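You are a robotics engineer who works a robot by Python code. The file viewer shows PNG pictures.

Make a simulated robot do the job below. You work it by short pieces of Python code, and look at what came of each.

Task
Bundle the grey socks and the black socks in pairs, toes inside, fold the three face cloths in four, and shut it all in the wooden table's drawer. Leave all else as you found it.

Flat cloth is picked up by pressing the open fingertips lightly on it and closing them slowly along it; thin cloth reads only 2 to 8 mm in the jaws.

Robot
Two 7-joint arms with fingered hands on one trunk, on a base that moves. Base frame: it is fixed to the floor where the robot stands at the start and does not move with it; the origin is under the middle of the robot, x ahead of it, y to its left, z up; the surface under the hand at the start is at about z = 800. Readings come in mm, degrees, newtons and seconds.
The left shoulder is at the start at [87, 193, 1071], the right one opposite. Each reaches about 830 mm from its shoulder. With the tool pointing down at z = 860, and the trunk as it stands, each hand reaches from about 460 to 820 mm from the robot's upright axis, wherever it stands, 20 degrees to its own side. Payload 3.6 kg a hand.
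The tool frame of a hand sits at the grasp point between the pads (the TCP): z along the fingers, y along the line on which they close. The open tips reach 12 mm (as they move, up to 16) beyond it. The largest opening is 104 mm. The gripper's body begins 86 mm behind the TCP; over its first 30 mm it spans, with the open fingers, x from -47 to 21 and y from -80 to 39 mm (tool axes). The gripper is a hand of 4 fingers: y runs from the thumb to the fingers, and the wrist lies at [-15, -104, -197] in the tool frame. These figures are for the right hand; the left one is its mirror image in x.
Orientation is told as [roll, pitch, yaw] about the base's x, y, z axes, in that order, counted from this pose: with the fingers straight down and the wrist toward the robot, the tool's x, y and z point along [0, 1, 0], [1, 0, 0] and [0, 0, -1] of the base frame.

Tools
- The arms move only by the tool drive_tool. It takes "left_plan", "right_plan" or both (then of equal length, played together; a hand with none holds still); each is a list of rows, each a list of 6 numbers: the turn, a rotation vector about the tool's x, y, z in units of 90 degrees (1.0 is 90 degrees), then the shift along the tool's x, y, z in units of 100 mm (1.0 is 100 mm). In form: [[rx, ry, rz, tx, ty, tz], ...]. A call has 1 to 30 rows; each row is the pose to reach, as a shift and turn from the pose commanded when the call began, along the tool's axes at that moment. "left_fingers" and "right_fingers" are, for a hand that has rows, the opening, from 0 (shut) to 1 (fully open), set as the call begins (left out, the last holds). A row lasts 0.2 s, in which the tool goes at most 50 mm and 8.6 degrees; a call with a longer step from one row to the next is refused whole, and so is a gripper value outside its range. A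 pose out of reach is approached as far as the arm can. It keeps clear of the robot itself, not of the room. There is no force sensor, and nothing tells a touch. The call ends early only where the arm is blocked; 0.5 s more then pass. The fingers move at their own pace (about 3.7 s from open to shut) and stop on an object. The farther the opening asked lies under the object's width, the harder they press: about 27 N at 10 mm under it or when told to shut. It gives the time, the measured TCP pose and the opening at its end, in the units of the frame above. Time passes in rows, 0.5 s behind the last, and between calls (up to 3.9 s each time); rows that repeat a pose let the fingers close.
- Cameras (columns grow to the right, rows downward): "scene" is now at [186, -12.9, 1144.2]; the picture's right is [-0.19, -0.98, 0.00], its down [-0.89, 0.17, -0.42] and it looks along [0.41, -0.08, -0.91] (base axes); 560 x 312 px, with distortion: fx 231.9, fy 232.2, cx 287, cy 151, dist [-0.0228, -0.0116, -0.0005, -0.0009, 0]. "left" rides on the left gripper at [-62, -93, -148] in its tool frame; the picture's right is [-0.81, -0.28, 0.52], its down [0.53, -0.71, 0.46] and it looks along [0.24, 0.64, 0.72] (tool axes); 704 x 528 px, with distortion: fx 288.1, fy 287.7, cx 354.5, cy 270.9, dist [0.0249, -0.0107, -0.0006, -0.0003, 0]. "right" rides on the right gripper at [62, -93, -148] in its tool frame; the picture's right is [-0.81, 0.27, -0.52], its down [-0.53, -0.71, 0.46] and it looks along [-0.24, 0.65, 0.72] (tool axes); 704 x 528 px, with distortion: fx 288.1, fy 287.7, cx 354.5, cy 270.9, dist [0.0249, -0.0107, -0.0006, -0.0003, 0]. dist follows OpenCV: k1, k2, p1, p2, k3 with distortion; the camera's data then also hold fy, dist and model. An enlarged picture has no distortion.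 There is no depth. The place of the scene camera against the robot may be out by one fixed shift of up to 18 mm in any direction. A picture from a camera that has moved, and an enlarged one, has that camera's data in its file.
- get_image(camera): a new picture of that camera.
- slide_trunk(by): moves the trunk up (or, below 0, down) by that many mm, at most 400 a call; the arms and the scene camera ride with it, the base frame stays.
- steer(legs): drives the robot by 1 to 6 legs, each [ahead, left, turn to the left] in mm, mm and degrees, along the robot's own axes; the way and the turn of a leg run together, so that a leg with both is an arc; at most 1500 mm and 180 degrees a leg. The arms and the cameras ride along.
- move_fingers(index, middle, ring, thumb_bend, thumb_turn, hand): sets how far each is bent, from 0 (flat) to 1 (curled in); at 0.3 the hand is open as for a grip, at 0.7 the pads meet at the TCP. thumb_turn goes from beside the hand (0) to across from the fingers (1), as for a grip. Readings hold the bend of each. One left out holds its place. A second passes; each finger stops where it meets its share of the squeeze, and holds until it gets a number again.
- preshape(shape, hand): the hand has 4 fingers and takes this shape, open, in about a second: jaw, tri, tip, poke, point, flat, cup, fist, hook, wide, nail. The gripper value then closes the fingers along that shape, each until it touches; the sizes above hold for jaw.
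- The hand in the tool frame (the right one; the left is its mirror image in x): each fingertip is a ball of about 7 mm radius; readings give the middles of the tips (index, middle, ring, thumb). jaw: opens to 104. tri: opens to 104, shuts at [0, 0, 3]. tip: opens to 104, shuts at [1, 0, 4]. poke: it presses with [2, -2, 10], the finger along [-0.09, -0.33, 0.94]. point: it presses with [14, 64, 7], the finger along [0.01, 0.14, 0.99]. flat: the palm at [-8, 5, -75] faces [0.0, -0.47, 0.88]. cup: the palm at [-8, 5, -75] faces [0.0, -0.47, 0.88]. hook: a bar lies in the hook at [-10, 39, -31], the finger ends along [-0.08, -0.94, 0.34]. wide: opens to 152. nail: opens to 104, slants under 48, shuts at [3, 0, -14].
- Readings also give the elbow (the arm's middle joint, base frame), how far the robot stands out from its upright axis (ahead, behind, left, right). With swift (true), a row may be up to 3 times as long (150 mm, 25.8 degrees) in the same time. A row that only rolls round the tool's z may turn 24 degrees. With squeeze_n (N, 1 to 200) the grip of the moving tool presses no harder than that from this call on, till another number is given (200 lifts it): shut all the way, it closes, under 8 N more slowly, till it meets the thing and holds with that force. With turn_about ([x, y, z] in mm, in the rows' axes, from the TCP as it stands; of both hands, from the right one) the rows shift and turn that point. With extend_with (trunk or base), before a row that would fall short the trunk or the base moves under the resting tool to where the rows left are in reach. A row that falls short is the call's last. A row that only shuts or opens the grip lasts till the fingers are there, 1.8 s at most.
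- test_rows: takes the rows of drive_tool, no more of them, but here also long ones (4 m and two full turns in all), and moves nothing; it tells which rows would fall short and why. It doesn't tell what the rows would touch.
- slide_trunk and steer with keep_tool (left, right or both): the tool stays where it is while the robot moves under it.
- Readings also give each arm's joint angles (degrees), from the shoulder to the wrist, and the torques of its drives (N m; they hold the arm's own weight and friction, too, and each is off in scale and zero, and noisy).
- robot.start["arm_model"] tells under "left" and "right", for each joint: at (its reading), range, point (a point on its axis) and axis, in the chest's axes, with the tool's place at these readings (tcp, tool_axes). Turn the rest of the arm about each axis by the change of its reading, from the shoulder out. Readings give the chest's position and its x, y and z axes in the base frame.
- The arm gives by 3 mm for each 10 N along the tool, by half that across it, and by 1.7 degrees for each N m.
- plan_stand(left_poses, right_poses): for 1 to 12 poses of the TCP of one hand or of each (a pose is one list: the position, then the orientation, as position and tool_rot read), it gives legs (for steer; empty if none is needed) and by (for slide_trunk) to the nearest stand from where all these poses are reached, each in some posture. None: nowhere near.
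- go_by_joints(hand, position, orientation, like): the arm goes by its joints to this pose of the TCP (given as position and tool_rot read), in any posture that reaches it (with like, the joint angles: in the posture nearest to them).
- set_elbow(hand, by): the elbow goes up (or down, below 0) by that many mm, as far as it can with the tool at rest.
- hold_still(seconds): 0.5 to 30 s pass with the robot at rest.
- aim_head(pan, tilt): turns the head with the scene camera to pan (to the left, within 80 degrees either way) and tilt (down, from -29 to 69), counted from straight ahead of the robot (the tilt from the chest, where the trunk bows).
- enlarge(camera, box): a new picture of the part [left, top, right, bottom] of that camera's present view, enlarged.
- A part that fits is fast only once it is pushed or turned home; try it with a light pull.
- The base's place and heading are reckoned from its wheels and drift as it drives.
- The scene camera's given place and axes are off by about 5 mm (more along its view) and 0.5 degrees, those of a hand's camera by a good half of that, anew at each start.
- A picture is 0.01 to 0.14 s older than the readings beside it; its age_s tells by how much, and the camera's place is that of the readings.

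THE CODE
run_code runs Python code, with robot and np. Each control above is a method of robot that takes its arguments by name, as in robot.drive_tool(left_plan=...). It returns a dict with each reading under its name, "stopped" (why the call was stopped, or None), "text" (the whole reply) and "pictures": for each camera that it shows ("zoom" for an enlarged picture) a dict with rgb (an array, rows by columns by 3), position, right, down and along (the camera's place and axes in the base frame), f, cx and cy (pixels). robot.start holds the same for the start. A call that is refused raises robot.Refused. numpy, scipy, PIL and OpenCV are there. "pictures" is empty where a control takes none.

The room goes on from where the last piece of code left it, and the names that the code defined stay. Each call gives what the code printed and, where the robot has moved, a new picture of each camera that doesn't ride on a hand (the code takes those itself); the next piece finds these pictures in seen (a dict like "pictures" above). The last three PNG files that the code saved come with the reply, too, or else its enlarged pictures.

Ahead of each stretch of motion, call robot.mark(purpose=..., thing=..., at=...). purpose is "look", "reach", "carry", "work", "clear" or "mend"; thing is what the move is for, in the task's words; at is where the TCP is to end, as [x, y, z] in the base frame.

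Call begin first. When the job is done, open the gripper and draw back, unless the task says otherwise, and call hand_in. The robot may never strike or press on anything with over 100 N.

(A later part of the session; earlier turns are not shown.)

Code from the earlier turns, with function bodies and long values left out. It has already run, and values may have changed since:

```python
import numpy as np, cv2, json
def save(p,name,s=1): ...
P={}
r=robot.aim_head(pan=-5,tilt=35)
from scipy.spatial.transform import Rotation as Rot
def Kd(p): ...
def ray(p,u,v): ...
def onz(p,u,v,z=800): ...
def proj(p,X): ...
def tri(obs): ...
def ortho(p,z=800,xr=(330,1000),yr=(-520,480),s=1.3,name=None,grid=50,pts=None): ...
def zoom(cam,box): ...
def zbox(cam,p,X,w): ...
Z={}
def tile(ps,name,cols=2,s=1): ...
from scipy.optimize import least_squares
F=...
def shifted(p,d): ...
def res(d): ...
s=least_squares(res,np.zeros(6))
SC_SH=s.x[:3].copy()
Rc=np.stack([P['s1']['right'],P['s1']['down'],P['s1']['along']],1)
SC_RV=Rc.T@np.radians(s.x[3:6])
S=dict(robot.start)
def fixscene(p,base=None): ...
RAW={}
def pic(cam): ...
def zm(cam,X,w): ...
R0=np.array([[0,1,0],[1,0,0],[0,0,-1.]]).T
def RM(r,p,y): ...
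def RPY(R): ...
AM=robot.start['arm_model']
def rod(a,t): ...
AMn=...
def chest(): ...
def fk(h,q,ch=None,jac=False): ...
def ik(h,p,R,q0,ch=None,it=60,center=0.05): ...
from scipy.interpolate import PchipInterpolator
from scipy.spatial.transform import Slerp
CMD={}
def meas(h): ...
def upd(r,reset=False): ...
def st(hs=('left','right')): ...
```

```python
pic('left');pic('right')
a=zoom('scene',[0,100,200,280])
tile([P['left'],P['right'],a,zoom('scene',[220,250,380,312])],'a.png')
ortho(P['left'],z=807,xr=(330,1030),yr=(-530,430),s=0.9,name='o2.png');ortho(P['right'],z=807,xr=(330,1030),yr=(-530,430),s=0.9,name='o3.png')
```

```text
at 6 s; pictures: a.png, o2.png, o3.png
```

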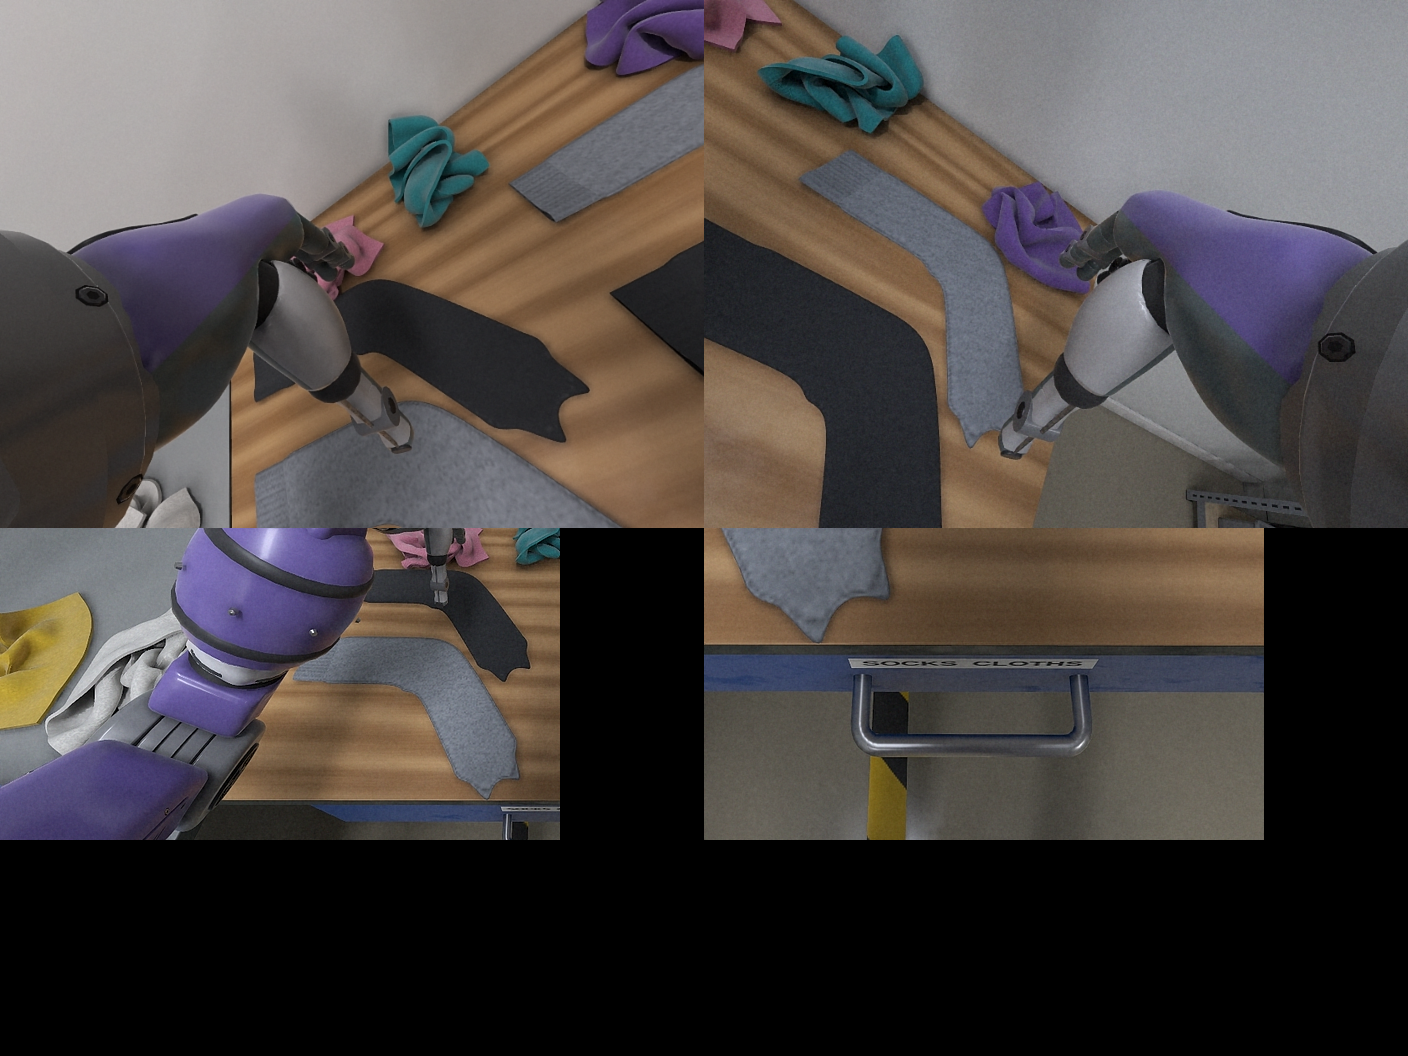

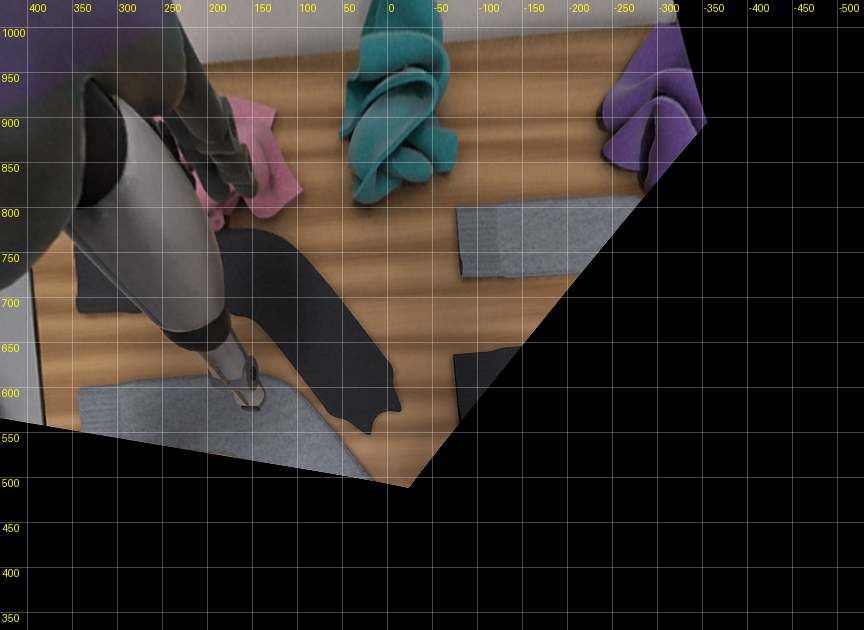

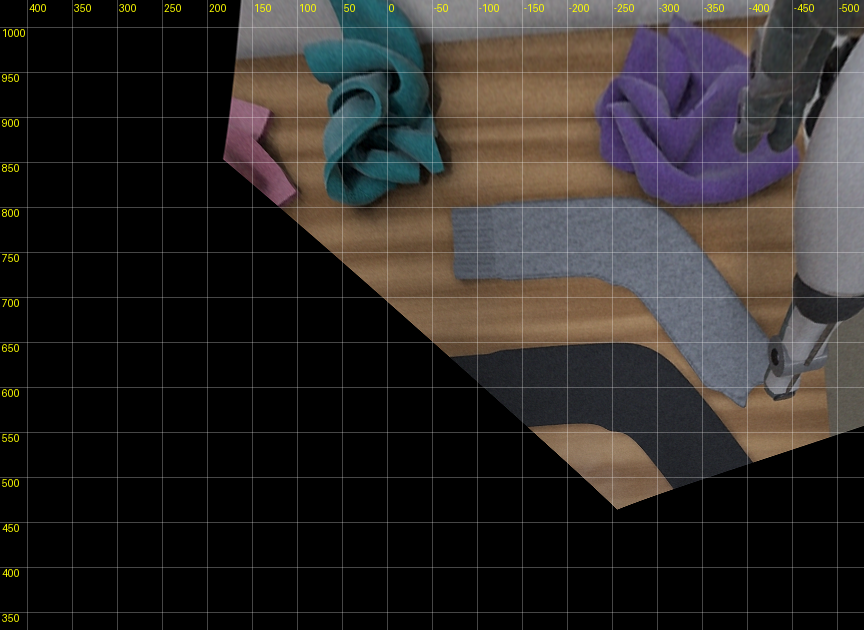

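```python
def asR(o): 
    o=np.array(o,float); return o if o.shape==(3,3) else RM(*o)
def mkrows(L=None,R=None,v=35,w=7,ease=True,hold=0,n=None):
    """L,R: lists of (pos, rpy or matrix); smooth path from the commanded pose"""
    W={h:[CMD[h]]+[(np.array(p,float),asR(o)) for p,o in ws] for h,ws in(('left',L),('right',R)) if ws}
    m=max(len(x) for x in W.values())
    for h in W: W[h]+= [W[h][-1]]*(m-len(W[h]))
    T=[0]
    for k in range(1,m):
        d=max(max(np.linalg.norm(x[k][0]-x[k-1][0])/v,np.degrees(Rot.from_matrix(x[k][1]@x[k-1][1].T).magnitude())/w) for x in W.values())
        T.append(T[-1]+max(d,0.3))
    T=np.array(T)
    N=n or max(1,int(np.ceil(T[-1]+(1.5 if ease else 0))))
    while True:
        if ease and N>2:
            sp=np.minimum(1,np.minimum(np.arange(N)+1,N-np.arange(N))/2.5)
        else: sp=np.ones(N)
        t=np.cumsum(sp)/sp.sum()*T[-1]
        out={};ok=True
        for h,x in W.items():
            ps=PchipInterpolator(T,np.array([a[0] for a in x]))(t)
            Rs=Slerp(T,Rot.from_matrix(np.array([a[1] for a in x])))(np.clip(t,0,T[-1])).as_matrix()
            seq=[x[0]]+list(zip(ps,Rs))
            for a,b in zip(seq,seq[1:]):
                if np.linalg.norm(a[0]-b[0])>min(49,v*1.35) or np.degrees(Rot.from_matrix(a[1]@b[1].T).magnitude())>8.4: ok=False
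            out[h]=seq[1:]+[seq[-1]]*hold
        if ok: return out
        N+=1
def torows(h,seq,base=None):
    p0,R0_=base or CMD[h]
    return [list(map(float,np.r_[Rot.from_matrix(R0_.T@R).as_rotvec()/(np.pi/2),R0_.T@(p-p0)/100])) for p,R in seq]
def run(seqs,lf=None,rf=None,test=True,force=False,**kw):
    n=len(next(iter(seqs.values())))
    for i in range(0,n,30):
        a={h+'_plan':torows(h,s_[i:i+30]) for h,s_ in seqs.items()}
        if test:
            t=robot.test_rows(**a)
            if not okay(t) and not force:
                print('TEST:',t['text']);raise RuntimeError('unreachable')
        if lf is not None and 'left' in seqs:a['left_fingers']=float(np.clip(lf/104,0,1))
        if rf is not None and 'right' in seqs:a['right_fingers']=float(np.clip(rf/104,0,1))
        r=robot.drive_tool(**a,**kw);upd(r)
        if r.get('stopped'):
            print(r['text'][:400])
            for h in seqs:CMD[h]=meas(h)
            raise RuntimeError('stopped')
        for h,s_ in seqs.items():CMD[h]=s_[i:i+30][-1]
    return r
def go(L=None,R=None,lf=None,rf=None,v=35,w=7,ease=True,hold=0,n=None,**kw):
    return run(mkrows(L,R,v,w,ease,hold,n),lf,rf,**kw)
def tst(L=None,R=None):
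    a={}
    for h,ws in(('left',L),('right',R)):
        if ws:a[h+'_plan']=torows(h,[(np.array(p,float),asR(o)) for p,o in ws])
    t=robot.test_rows(**a);print(t['text']);return t
def ikpath(h,ws,q=None,ch=None,show=True):
    q=np.array(S[h+'_joint angles']) if q is None else q
    for p,o in ws:
        q,e,m,el=ik(h,np.array(p,float),asR(o),q,ch)
        if show:print(h[0],np.round(p).tolist(),np.round(RPY(asR(o))).tolist(),'err %.0f margin %.0f'%(e,m),np.round(q).astype(int).tolist(),'elbow',np.round(el).tolist())
    return q
Lw=[([761,-112,860],[0,0,-45]),([761,-112,820],[0,0,-45]),([680,60,980],[0,0,-45]),([565,305,830],[0,0,-45])]
Rw=[([635,-385,860],[0,0,40]),([635,-385,820],[0,0,40]),([555,-210,980],[0,0,40]),([440,32,830],[0,0,40])]
t=tst(Lw,Rw);print({k:v for k,v in t.items() if k!='text'})
ikpath('left',Lw);ikpath('right',Rw)
ikpath('left',[(p,[0,0,-85]) for p,o in Lw]);ikpath('left',[(p,[0,0,4]) for p,o in Lw]);
```

```text
right hand would fall short: row 4 (row 4: joint 1, 2 at its end (1 is at the shoulder); short by 96.0 mm and 0.0 degrees; another posture of the arm reaches the last pose; with extend_with the robot looks for a place from which the rows are in reach)
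left fingertips at the last pose, as now bent (base frame): [[601.0, 260.0, 827.0], [614.0, 271.0, 826.0], [627.0, 283.0, 830.0], [523.0, 347.0, 828.0]]
right fingertips at the last pose, as now bent (base frame): [[479.0, 74.0, 827.0], [491.0, 62.0, 826.0], [502.0, 49.0, 830.0], [394.0, -6.0, 828.0]]
{'stopped': None, 'right hand would fall short': 'row 4 (row 4: joint 1, 2 at its end (1 is at the shoulder); short by 96.0 mm and 0.0 degrees; another posture of the arm reaches the last pose; with extend_with the robot looks for a place from which the rows are in reach)', 'left fingertips at the last pose, as now bent (base frame)': [[601.0, 260.0, 827.0], [614.0, 271.0, 826.0], [627.0, 283.0, 830.0], [523.0, 347.0, 828.0]], 'right fingertips at the last pose, as now bent (base frame)': [[479.0, 74.0, 827.0], [491.0, 62.0, 826.0], [502.0, 49.0, 830.0], [394.0, -6.0, 828.0]], 'pictures': {}}
l [761, -112, 860] [0.0, 0.0, -45.0] err 0 margin 24 [86, 1, -54, 55, 51, -60, -10] elbow [454.0, 128.0, 1044.0]
l [761, -112, 820] [0.0, 0.0, -45.0] err 0 margin 23 [85, 0, -59, 49, 54, -53, -12] elbow [451.0, 123.0, 1040.0]
l [680, 60, 980] [0.0, 0.0, -45.0] err 0 margin 42 [91, 38, -55, 97, 71, -73, 0] elbow [403.0, 319.0, 1089.0]
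l [565, 305, 830] [0.0, 0.0, -45.0] err 0 margin 49 [54, 73, -43, 95, 99, -48, -45] elbow [223.0, 423.0, 1098.0]
r [635, -385, 860] [0.0, 0.0, 40.0] err 0 margin 28 [-38, 107, 33, 99, 115, -23, -33] elbow [333.0, -543.0, 1212.0]
r [635, -385, 820] [0.0, 0.0, 40.0] err 0 margin 17 [-49, 109, 38, 95, 121, -17, -40] elbow [349.0, -536.0, 1196.0]
r [555, -210, 980] [0.0, 0.0, 40.0] err 0 margin 8 [-12, 119, 28, 136, 68, -33, 44] elbow [348.0, -513.0, 1299.0]
r [440, 32, 830] [0.0, 0.0, 40.0] err 176 margin 1 [-65, 146, 62, 135, 22, -79, 100] elbow [489.0, -389.0, 1167.0]
l [761, -112, 860] [0.0, 0.0, -85.0] err 18 margin 13 [96, -10, -45, 20, 73, -71, -73] elbow [472.0, 72.0, 1103.0]
l [761, -112, 820] [0.0, 0.0, -85.0] err 28 margin 13 [92, -10, -48, 20, 74, -67, -75] elbow [466.0, 73.0, 1083.0]
l [680, 60, 980] [0.0, 0.0, -85.0] err 0 margin 30 [95, 30, -53, 75, 94, -85, -51] elbow [433.0, 283.0, 1100.0]
l [565, 305, 830] [0.0, 0.0, -85.0] err 0 margin 33 [66, 59, -43, 75, 104, -82, -88] elbow [284.0, 393.0, 1065.0]
l [761, -112, 860] [0.0, 0.0, 4.0] err 0 margin 18 [84, -5, -58, 60, 15, -76, 53] elbow [447.0, 95.0, 1034.0]
l [761, -112, 820] [0.0, 0.0, 4.0] err 0 margin 18 [84, -5, -66, 55, 18, -69, 57] elbow [446.0, 94.0, 1033.0]
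l [680, 60, 980] [0.0, 0.0, 4.0] err 0 margin 26 [97, 35, -68, 107, 44, -89, 63] elbow [422.0, 304.0, 1109.0]
l [565, 305, 830] [0.0, 0.0, 4.0] err 0 margin 30 [67, 79, -66, 114, 40, -44, 53] elbow [217.0, 432.0, 1130.0]
at 6 s; pictures: scene
```

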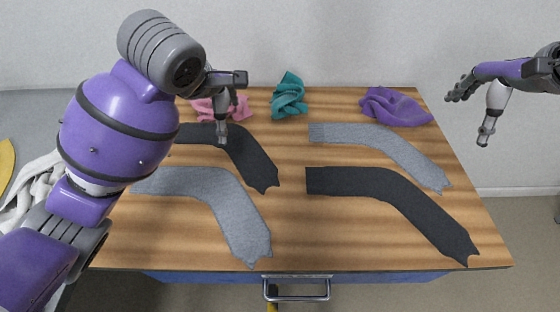

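```python
def okay(t): return 'fall short' not in t['text'] or 'no row' in t['text'].lower()
print(tst(Lw)['text'][:200])
for q0 in ([60,40,-40,100,50,-70,0],[40,70,-30,100,80,-50,0]):
    ikpath('right',Rw+[([440,32,830],[0,0,40])],np.array(q0,float));print()
```

```text
every row is in reach
left fingertips at the last pose, as now bent (base frame): [[601.0, 260.0, 827.0], [614.0, 271.0, 826.0], [627.0, 283.0, 830.0], [523.0, 347.0, 828.0]]
every row is in reach
left fingertips at the last pose, as now bent (base frame): [[601.0, 260.0, 827.0], [614.0, 271.0, 826.0], [627.0, 283.0, 830.0], [523.0, 347.0, 828.0]]
r [635, -385, 860] [0.0, 0.0, 40.0] err 0 margin 45 [41, 69, -21, 99, 83, -54, -24] elbow [286.0, -539.0, 1076.0]
r [635, -385, 820] [0.0, 0.0, 40.0] err 0 margin 49 [39, 65, -22, 95, 81, -51, -28] elbow [285.0, -529.0, 1054.0]
r [555, -210, 980] [0.0, 0.0, 40.0] err 0 margin 8 [66, 65, -35, 136, 67, -74, 24] elbow [339.0, -524.0, 1091.0]
r [440, 32, 830] [0.0, 0.0, 40.0] err 0 margin 15 [59, 19, -76, 129, 10, -90, 50] elbow [379.0, -321.0, 935.0]
r [440, 32, 830] [0.0, 0.0, 40.0] err 0 margin 15 [60, 20, -77, 129, 10, -90, 51] elbow [384.0, -322.0, 939.0]

r [635, -385, 860] [0.0, 0.0, 40.0] err 0 margin 45 [44, 71, -26, 99, 85, -51, -24] elbow [288.0, -542.0, 1086.0]
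r [635, -385, 820] [0.0, 0.0, 40.0] err 0 margin 49 [41, 66, -26, 95, 83, -49, -28] elbow [287.0, -533.0, 1063.0]
r [555, -210, 980] [0.0, 0.0, 40.0] err 0 margin 8 [67, 66, -37, 136, 67, -74, 24] elbow [339.0, -525.0, 1094.0]
r [440, 32, 830] [0.0, 0.0, 40.0] err 0 margin 15 [59, 20, -76, 129, 10, -90, 50] elbow [381.0, -321.0, 937.0]
r [440, 32, 830] [0.0, 0.0, 40.0] err 0 margin 15 [60, 20, -77, 129, 10, -90, 51] elbow [386.0, -322.0, 940.0]
at 6 s; pictures: scene
```

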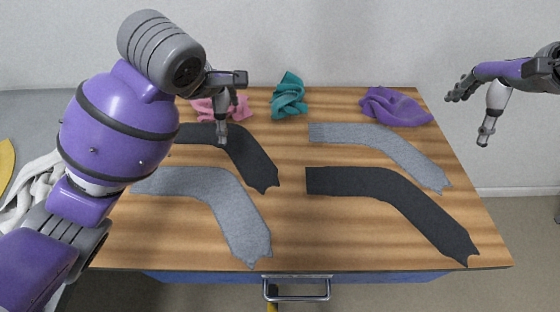

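```python
def ORI(yaw,a=0,b=0):
    return RM(0,0,yaw)@Rot.from_euler('x',a,degrees=True).as_matrix()@Rot.from_euler('y',b,degrees=True).as_matrix()
def tips(h):
    p,R=meas(h);return np.round(p+np.array(S[h+'_fingertips'])@R.T,1)
oL=ORI(-72,0,6);print(oL[:,2])
robot.mark(purpose="reach", thing="grey socks", at=[640,-376,820])
upd(robot.go_by_joints(hand='right',position=[640,-376,900],orientation=[0,0,40],like=[43,69,-24,99,83,-54,-24]),True)
go(L=[([730,-70,900],ORI(-55,0,4)),([761,-121,845],oL)],R=[([640,-376,870],ORI(40)),([640,-376,845],ORI(40))],lf=50,rf=50)
st();print(S['left_fingertips'],S['right_fingertips']);print(tips('left'),tips('right'))
def cams(name='a.png'):
    tile([pic('left'),pic('right')],name)
cams();pic('scene');
```

```text
[ 0.09941248  0.03230107 -0.9945219 ]
L [761.0, -121.3, 844.7] [6.0, -0.2, -72.1] w 49.1 cmd [ 761. -121.  845.] q [89, -6, -50, 38, 64, -61, -52]
R [640.8, -375.9, 845.0] [0.0, 0.0, 39.9] w 49.1 cmd [ 640. -376.  845.] q [43, 66, -23, 98, 81, -53, -24]
[[-5.5, 32.0, 4.4], [11.4, 32.4, 3.8], [26.6, 33.5, -0.2], [0.0, -32.3, 3.9]] [[6.3, 31.8, 3.4], [-11.8, 32.2, 3.2], [-27.1, 33.1, -0.5], [0.1, -31.4, 2.8]]
[[ 766.1 -153.3  839.9]
 [ 782.1 -148.5  842.2]
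 [ 796.4 -145.   847.8]
 [ 751.5  -90.5  840.7]] [[ 661.2 -350.7  841.6]
 [ 673.1 -364.3  841.8]
 [ 683.6 -375.5  845.5]
 [ 616.6 -396.   842.2]]
at 11 s; pictures: scene, a.png
```

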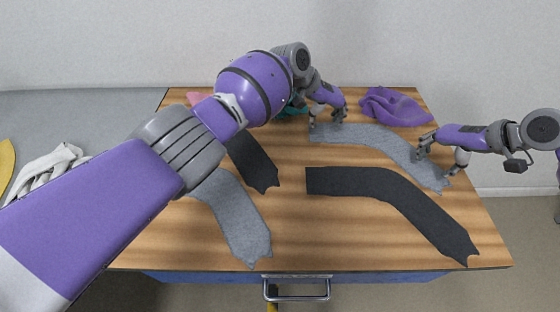

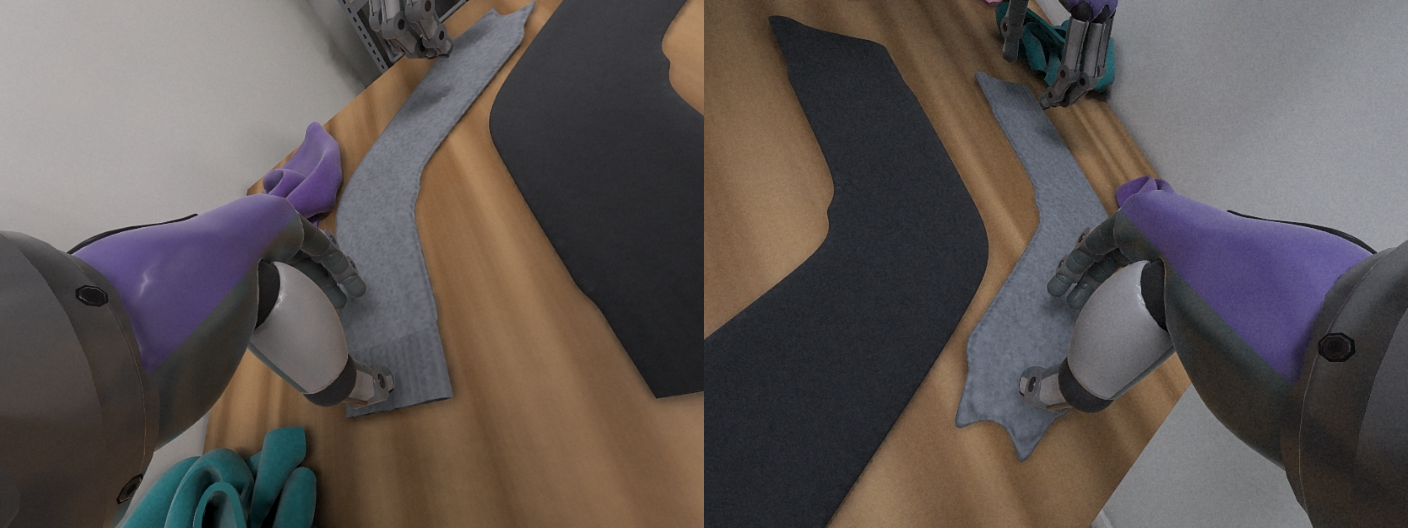

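```python
go(L=[([761,-121,816],oL)],R=[([639.5,-376,814.5],ORI(40))],v=12)
st();print(S['left_fingertips'],S['right_fingertips']);print(tips('left')[:,2],tips('right')[:,2])
def shut(hs,dz=0,n=10,**kw):
    seq={h:[(CMD[h][0]+np.array([0,0,dz*(k+1)/n]),CMD[h][1]) for k in range(n)] for h in hs}
    return run(seq,lf=0,rf=0,test=False,**kw)
shut(['left','right'])
st();print(S['left_fingertips'],S['right_fingertips']);print(tips('left')[:,2],tips('right')[:,2])
cams()
```

```text
L [760.5, -121.1, 816.0] [6.0, -0.2, -72.0] w 49.1 cmd [ 761. -121.  816.] q [90, -6, -59, 31, 75, -54, -56]
R [639.7, -376.0, 814.6] [0.0, 0.0, 39.9] w 49.1 cmd [ 639.5 -376.   814.5] q [41, 63, -24, 95, 79, -51, -27]
[[-5.5, 32.0, 4.4], [11.4, 32.4, 3.8], [26.6, 33.5, -0.2], [0.0, -32.3, 3.9]] [[6.3, 31.8, 3.4], [-11.8, 32.2, 3.2], [-27.1, 33.1, -0.5], [0.1, -31.4, 2.8]]
[811.2 813.5 819.1 812. ] [811.2 811.4 815.1 811.8]
L [760.6, -120.9, 816.2] [6.0, -0.2, -72.0] w 0.0 cmd [ 761. -121.  816.] q [90, -6, -59, 31, 75, -54, -56]
R [639.8, -376.1, 815.0] [0.0, 0.0, 39.9] w 0.0 cmd [ 639.5 -376.   814.5] q [41, 63, -24, 95, 79, -51, -27]
[[-5.7, 2.9, 4.2], [11.0, 0.4, 4.8], [27.6, -0.5, 1.9], [0.2, -6.8, 4.0]] [[5.3, 2.6, 4.1], [-11.1, 0.8, 4.4], [-26.9, -0.1, 1.3], [-1.6, -5.4, 3.5]]
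[811.4 812.6 817.2 812.2] [810.9 810.6 813.7 811.5]
at 16 s; pictures: scene, a.png
```

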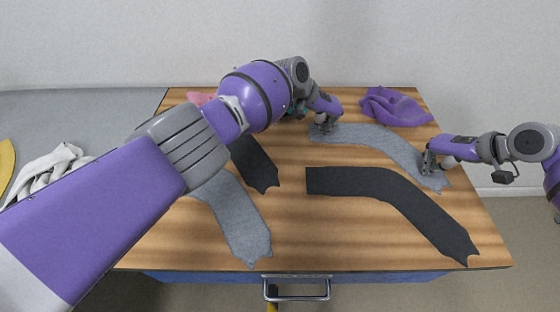

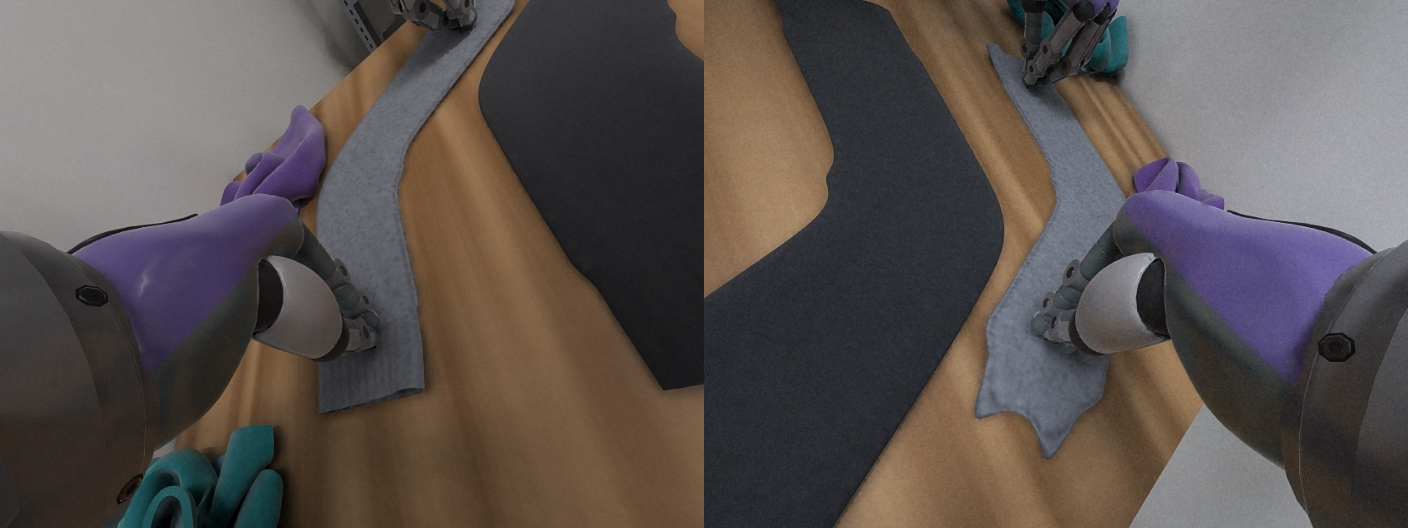

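```python
a=zm('right',[761,-121,812],110);b=zm('left',[640,-376,812],110);c=zm('right',[640,-376,812],200);d=zm('left',[761,-121,812],200)
tile([a,b,c,d],'a.png')
print(proj(a,tips('left')),proj(c,tips('right')),proj(d,tips('left')))
```

```text
[[343.16635414 278.69649658]
 [395.81836436 260.45716552]
 [458.24091701 232.11365651]
 [330.24609372 231.89113995]] [[328.95256078 241.73656685]
 [396.92998909 293.39847915]
 [472.33224423 332.97290234]
 [348.63104796 295.98907492]] [[373.10396033 236.08815509]
 [305.29744052 291.61661429]
 [227.7558457  333.24084056]
 [361.51780054 296.06659392]]
at 19 s; pictures: a.png
```

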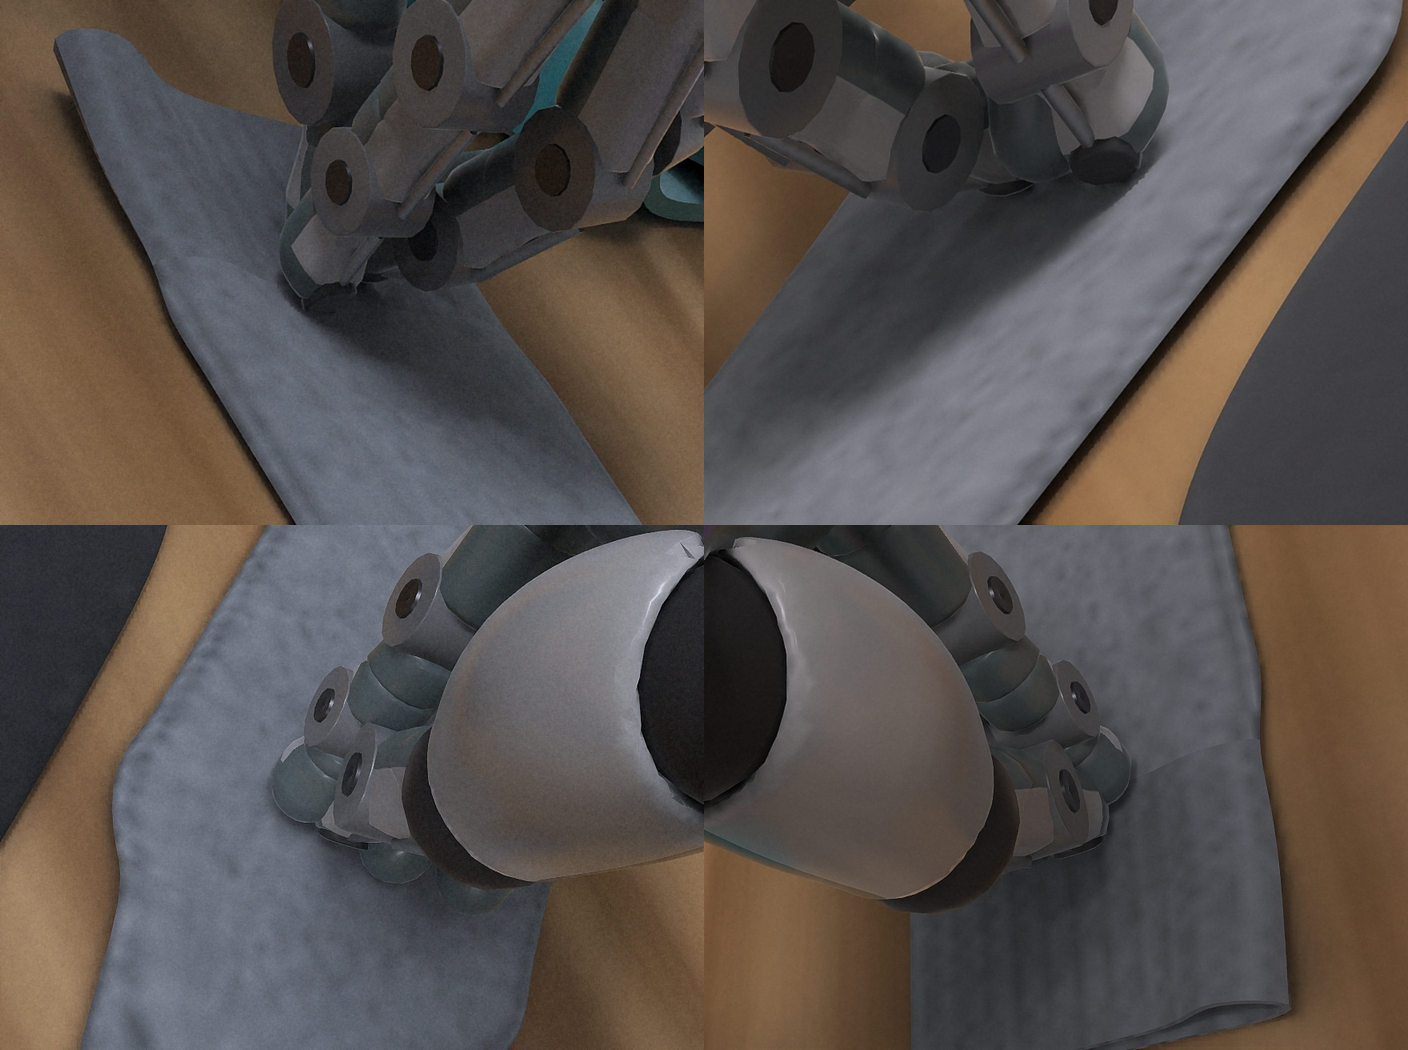

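```python
robot.mark(purpose="mend", thing="grey socks", at=[640,-376,811])
def zpath(hs,zs): return {h:[(np.r_[CMD[h][0][:2],z if np.isscalar(z) else z[h]],CMD[h][1]) for z in zs] for h in hs}
B=['left','right']
run(zpath(B,[820,824,825,825,825,825,825,824,821,818,815,813,{'left':812,'right':811}]),lf=54,rf=54,test=False)
st();print(S['left_fingertips'],S['right_fingertips']);print(tips('left')[:,2],tips('right')[:,2])
```

```text
L [761.4, -121.5, 814.1] [6.1, -0.5, -72.0] w 53.0 cmd [ 761. -121.  812.] q [94, -5, -74, 30, 90, -50, -56]
R [639.8, -376.2, 812.6] [-0.1, -0.2, 39.9] w 52.1 cmd [ 639.5 -376.   811. ] q [41, 63, -24, 94, 80, -50, -27]
[[-5.9, 33.9, 4.2], [11.2, 33.6, 3.4], [26.7, 34.2, 0.3], [0.2, -33.4, 3.2]] [[5.6, 34.4, 3.7], [-10.0, 33.5, 3.8], [-26.7, 35.2, 1.3], [0.1, -34.3, 3.1]]
[809.6 812.2 816.9 810.6] [809.  808.9 811.5 809.4]
at 22 s; pictures: scene
```

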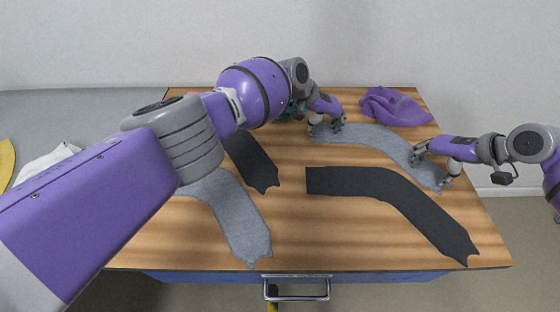

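```python
shut(B)
st();print(S['left_fingertips'],S['right_fingertips']);print(tips('left')[:,2],tips('right')[:,2])
cams()
```

```text
L [761.0, -122.5, 814.5] [6.1, -0.5, -72.1] w 0.0 cmd [ 761. -121.  812.] q [94, -5, -74, 30, 90, -50, -56]
R [639.9, -375.8, 813.7] [-0.1, -0.2, 39.9] w 0.0 cmd [ 639.5 -376.   811. ] q [41, 63, -24, 94, 80, -50, -27]
[[-5.1, 9.4, 4.8], [12.4, 5.0, 4.6], [26.7, 0.6, -0.2], [1.2, -7.9, 3.2]] [[6.0, 3.2, 3.4], [-11.1, 6.7, 5.1], [-27.0, 0.2, 1.2], [-0.4, -5.6, 3.7]]
[809.3 811.3 817.5 811.4] [810.3 808.6 812.5 810. ]
at 25 s; pictures: scene, a.png
```

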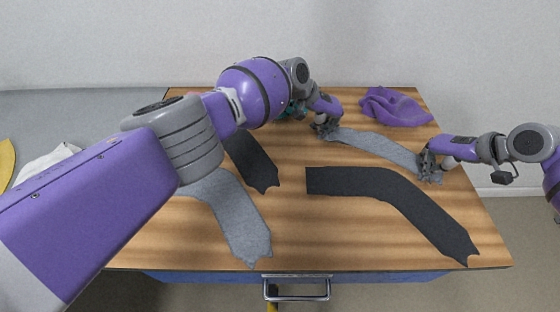

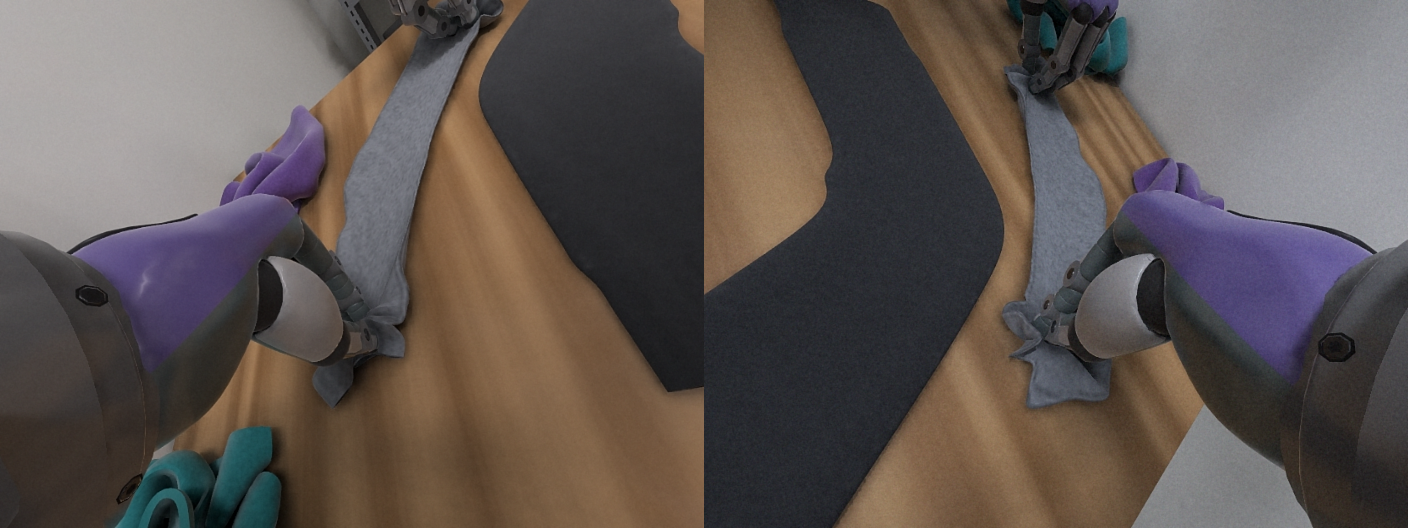

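```python
robot.mark(purpose="carry", thing="grey socks", at=[466,67,820])
nh=np.array([0.883,-0.469,0])
TL=np.array([568,263,820.]);TR=np.array([466,67,820.])
up=np.array([0,0,1.])
go(L=[([752,-128,870],ORI(-72,0,5)),([715,-50,945],ORI(-75,0,2)),(TL+nh*55+up*120,ORI(-80))],
   R=[([646,-362,870],ORI(40)),([612,-255,945],ORI(40)),(TR+nh*55+up*120,ORI(40))],v=35)
st();cams();pic('scene');save(zm('scene',[560,140,860],220),'b.png',1.5)
```

```text
L [616.6, 237.9, 939.4] [-0.2, 0.0, -79.8] w 0.0 cmd [616.6 237.2 940. ] q [95, 60, -68, 82, 113, -76, -68]
R [514.9, 41.0, 940.6] [-0.2, 0.0, 39.8] w 0.0 cmd [514.6  41.2 940. ] q [72, 12, -60, 125, 28, -101, 43]
at 30 s; pictures: scene, a.png, b.png
```

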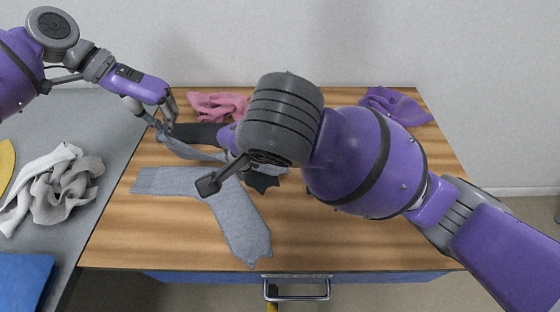

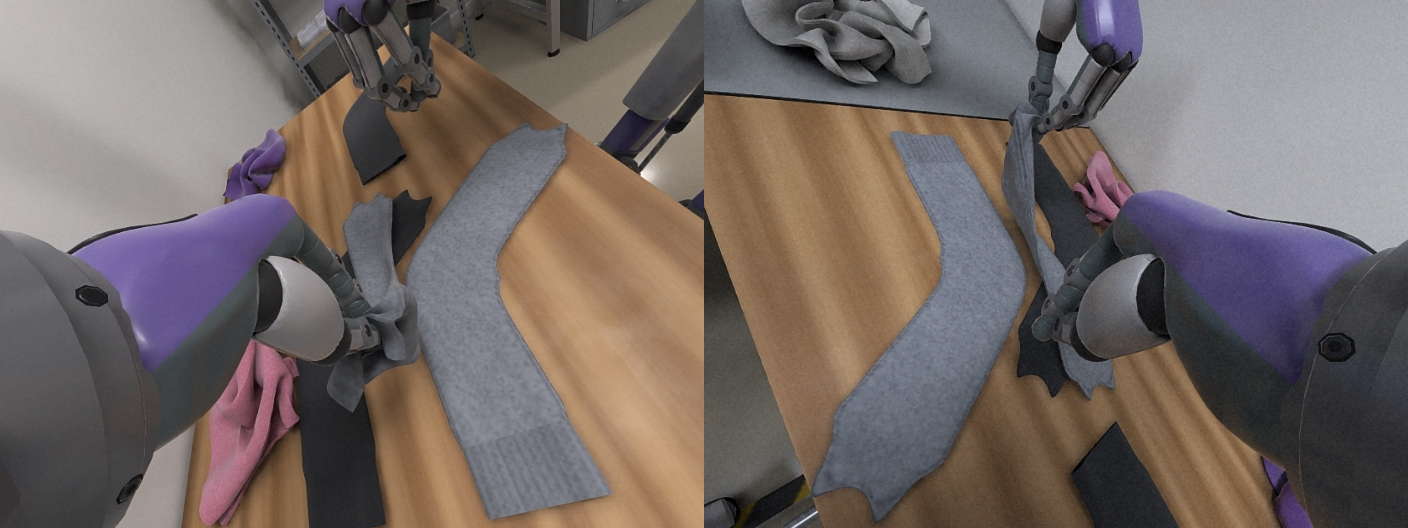

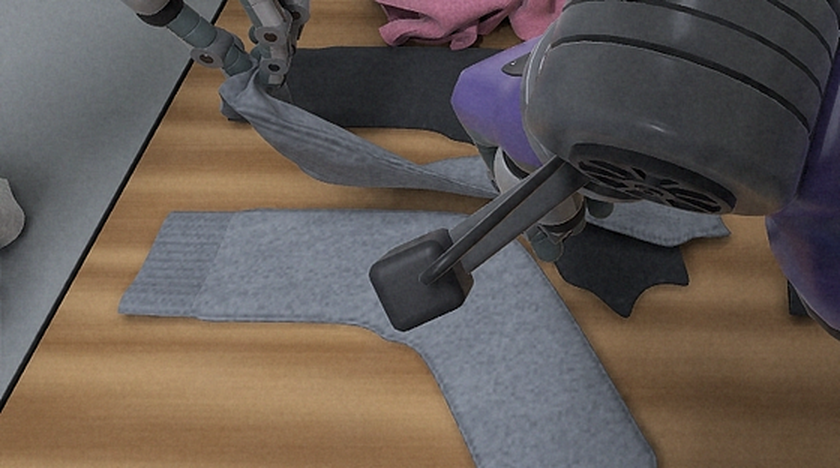

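```python
print(S['left_fingertips'],S['right_fingertips'])
a=zm('left',[640,60,820],260);b=zm('right',[640,130,860],300);c=zm('right',[617,238,935],110);d=zm('left',[617,238,935],220)
tile([a,b,c,d],'a.png')
ortho(P['left'],z=806,xr=(350,820),yr=(-120,400),s=1.3,name='o2.png')
```

```text
[[-3.7, 11.0, 4.2], [11.9, 2.9, 3.6], [27.2, -0.8, 0.1], [-1.0, -6.0, 3.2]] [[3.7, -2.2, 0.4], [-12.9, 8.7, 6.2], [-26.6, 4.1, 0.9], [-6.3, 3.3, -0.1]]
at 30 s; pictures: a.png, o2.png
```

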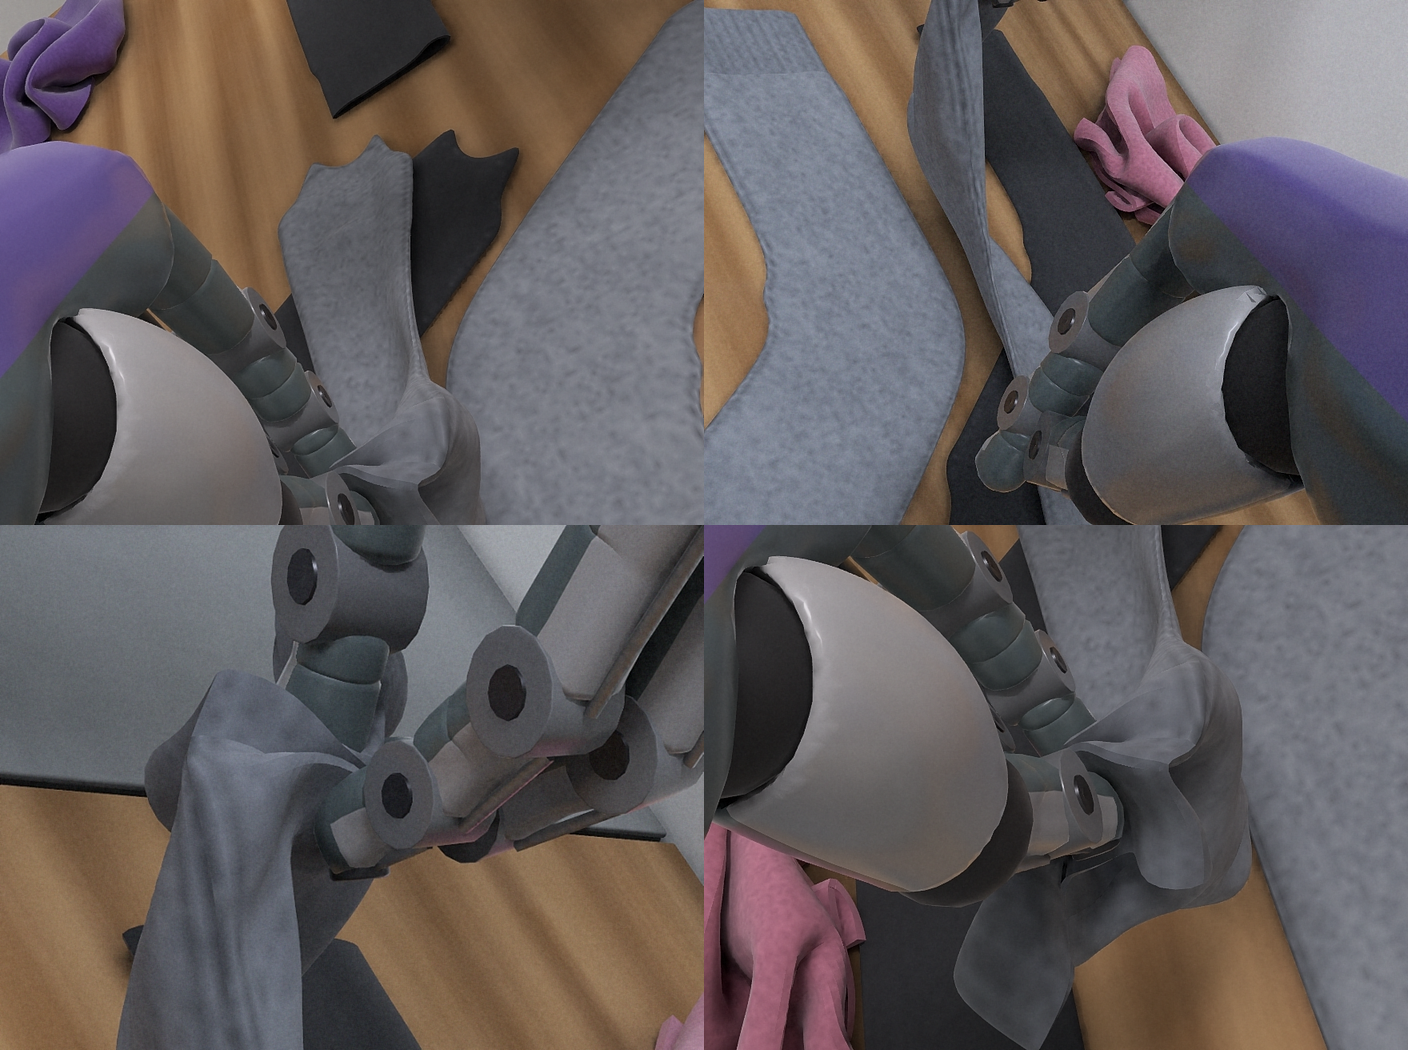

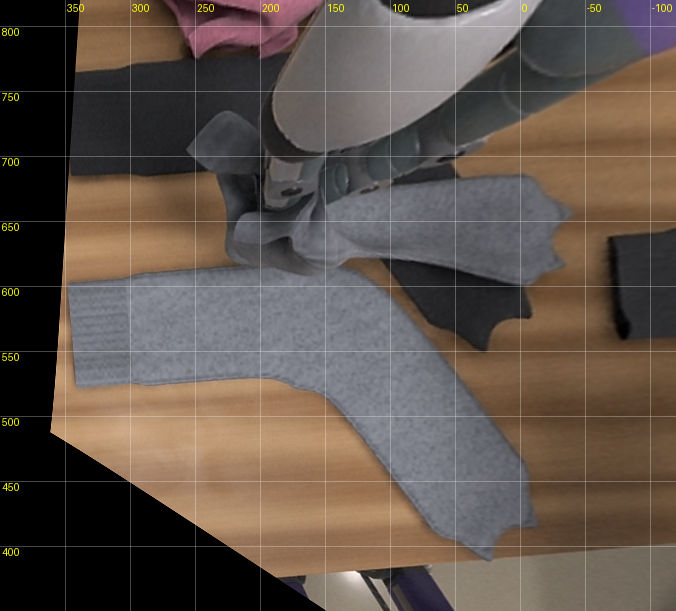

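```python
def pinch(ws,keep=None,to=0,n=None,dz=0,**kw):
    """close the hands in ws {hand: opening}; keep {hand: +1 fingers stay, -1 thumb stays}"""
    keep=keep or {}
    n=n or int(np.ceil(max(ws.values())/5.6))+1
    seq={}
    for h,w0 in ws.items():
        p,R=CMD[h];d=R[:,1].copy();d[2]=0;d/=np.linalg.norm(d)
        seq[h]=[(p+d*keep.get(h,0)*min(w0-to,5.6*(k+1))/2+up*dz*(k+1)/n,R) for k in range(n)]
    return run(seq,lf=to,rf=to,test=False,**kw)
def grip(h):
    t=np.array(S[h+'_fingertips']);print(h,'w',S[h+'_width'],'gap i/m',np.round(np.linalg.norm(t[:2]-t[3],axis=1)-14,1),t.tolist(),'z',S[h+'_position'][2],'cmd z %.1f'%CMD[h][0][2])
ikpath('right',[([648,0,811],ORI(55)),([540,20,860],ORI(35)),([440,35,820],ORI(15))])
robot.mark(purpose="mend", thing="grey socks", at=[646,0,811])
go(R=[([600,5,900],ORI(50)),([646,0,845],ORI(55))],rf=50,v=20)
pic('left');pic('right')
ortho(P['left'],z=804,xr=(540,740),yr=(-100,140),s=2.5,name='o2.png',pts=list(tips('right')))
ortho(P['right'],z=804,xr=(540,740),yr=(-100,140),s=2.5,name='o3.png',pts=list(tips('right')))
```

```text
r [648, 0, 811] [0.0, 0.0, 55.0] err 0 margin 45 [73, 22, -62, 91, 46, -60, 6] elbow [438.0, -333.0, 993.0]
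r [540, 20, 860] [0.0, 0.0, 35.0] err 0 margin 25 [71, 22, -70, 119, 24, -85, 50] elbow [430.0, -330.0, 983.0]
r [440, 35, 820] [0.0, 0.0, 15.0] err 0 margin 10 [50, 10, -75, 124, -8, -105, 63] elbow [339.0, -274.0, 906.0]
at 33 s; pictures: scene, o2.png, o3.png
```

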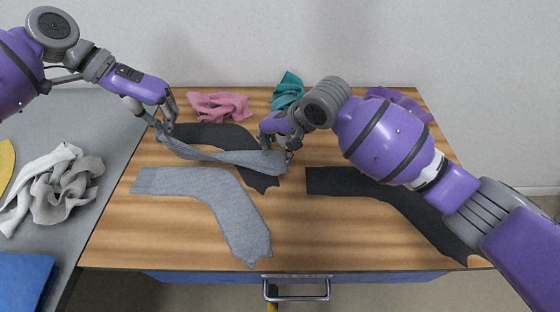

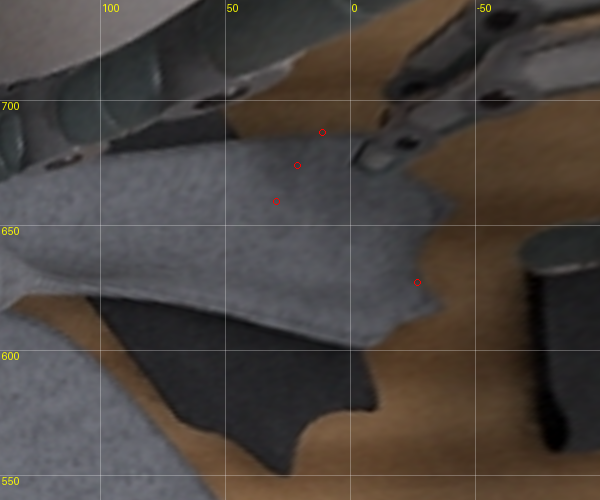

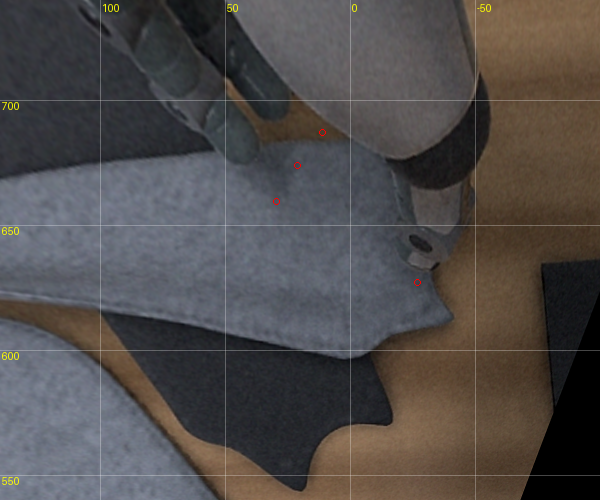

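```python
go(R=[([647,0,825],ORI(43)),([647,0,810.5],ORI(42))],v=10)
grip('right')
pinch({'right':50},to=0,squeeze_n=15)
grip('right')
robot.mark(purpose="carry", thing="grey socks", at=[445,40,820])
go(R=[([635,15,880],ORI(42))],v=25)
grip('right');grip('left')
pic('left');pic('right');tile([zm('left',[635,15,860],160),zm('right',[635,15,870],260)],'a.png')
```

```text
right w 49.0 gap i/m [51.2 53.1] [[5.8, 31.7, 4.0], [-11.2, 33.0, 4.2], [-27.4, 32.4, 0.9], [0.0, -33.2, 3.2]] z 812.3 cmd z 810.5
right w 0.0 gap i/m [1.7 2.8] [[6.5, 4.7, 4.8], [-10.7, 3.5, 4.7], [-27.0, -0.1, -0.6], [-0.1, -9.5, 4.7]] z 813.3 cmd z 810.5
right w 0.0 gap i/m [1.8 2.8] [[7.9, 4.1, 4.5], [-10.7, 3.5, 4.7], [-27.0, -0.1, -0.6], [-0.1, -9.5, 4.7]] z 880.9 cmd z 880.0
left w 0.0 gap i/m [3.2 1.7] [[-3.7, 11.0, 4.2], [11.9, 2.9, 3.6], [27.2, -0.8, 0.1], [-1.0, -6.0, 3.2]] z 939.8 cmd z 940.0
at 38 s; pictures: scene, a.png
```

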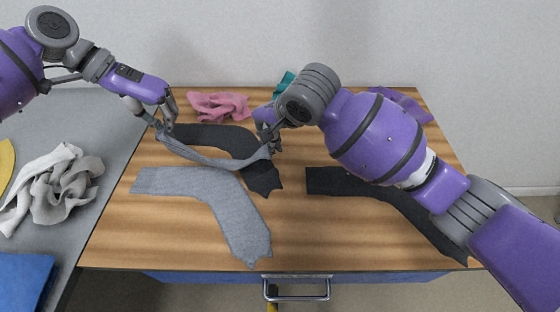

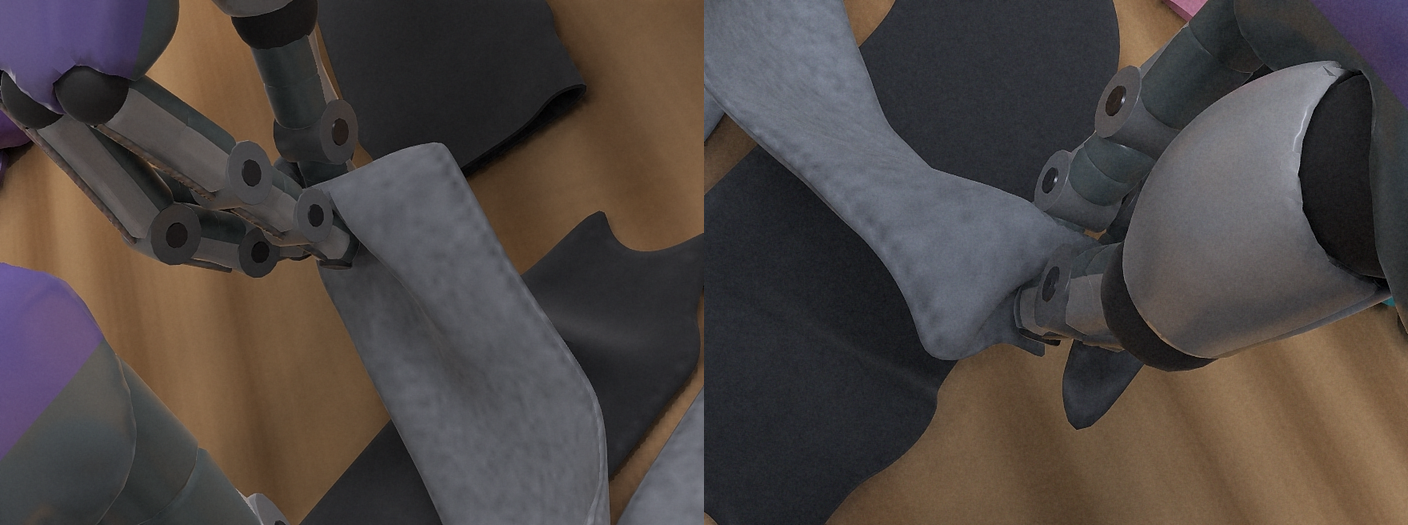

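```python
nh=np.array([0.912,-0.411,0]);TR=np.array([461,23,820.]);TL=np.array([568,263,820.])
go(L=[(TL+nh*55+up*120,ORI(-80)),(TL+nh*50+up*105,ORI(-80))],R=[([590,10,935],ORI(35)),(TR+nh*50+up*105,ORI(20))],v=25)
st();pic('scene');cams();
```

```text
L [613.7, 242.5, 925.1] [-0.2, 0.1, -79.8] w 0.0 cmd [613.6 242.4 925. ] q [93, 60, -68, 82, 113, -75, -69]
R [506.6, 2.1, 925.9] [0.1, -0.1, 19.9] w 0.0 cmd [506.6   2.5 925. ] q [66, 13, -61, 131, 16, -112, 57]
at 40 s; pictures: scene, a.png
```

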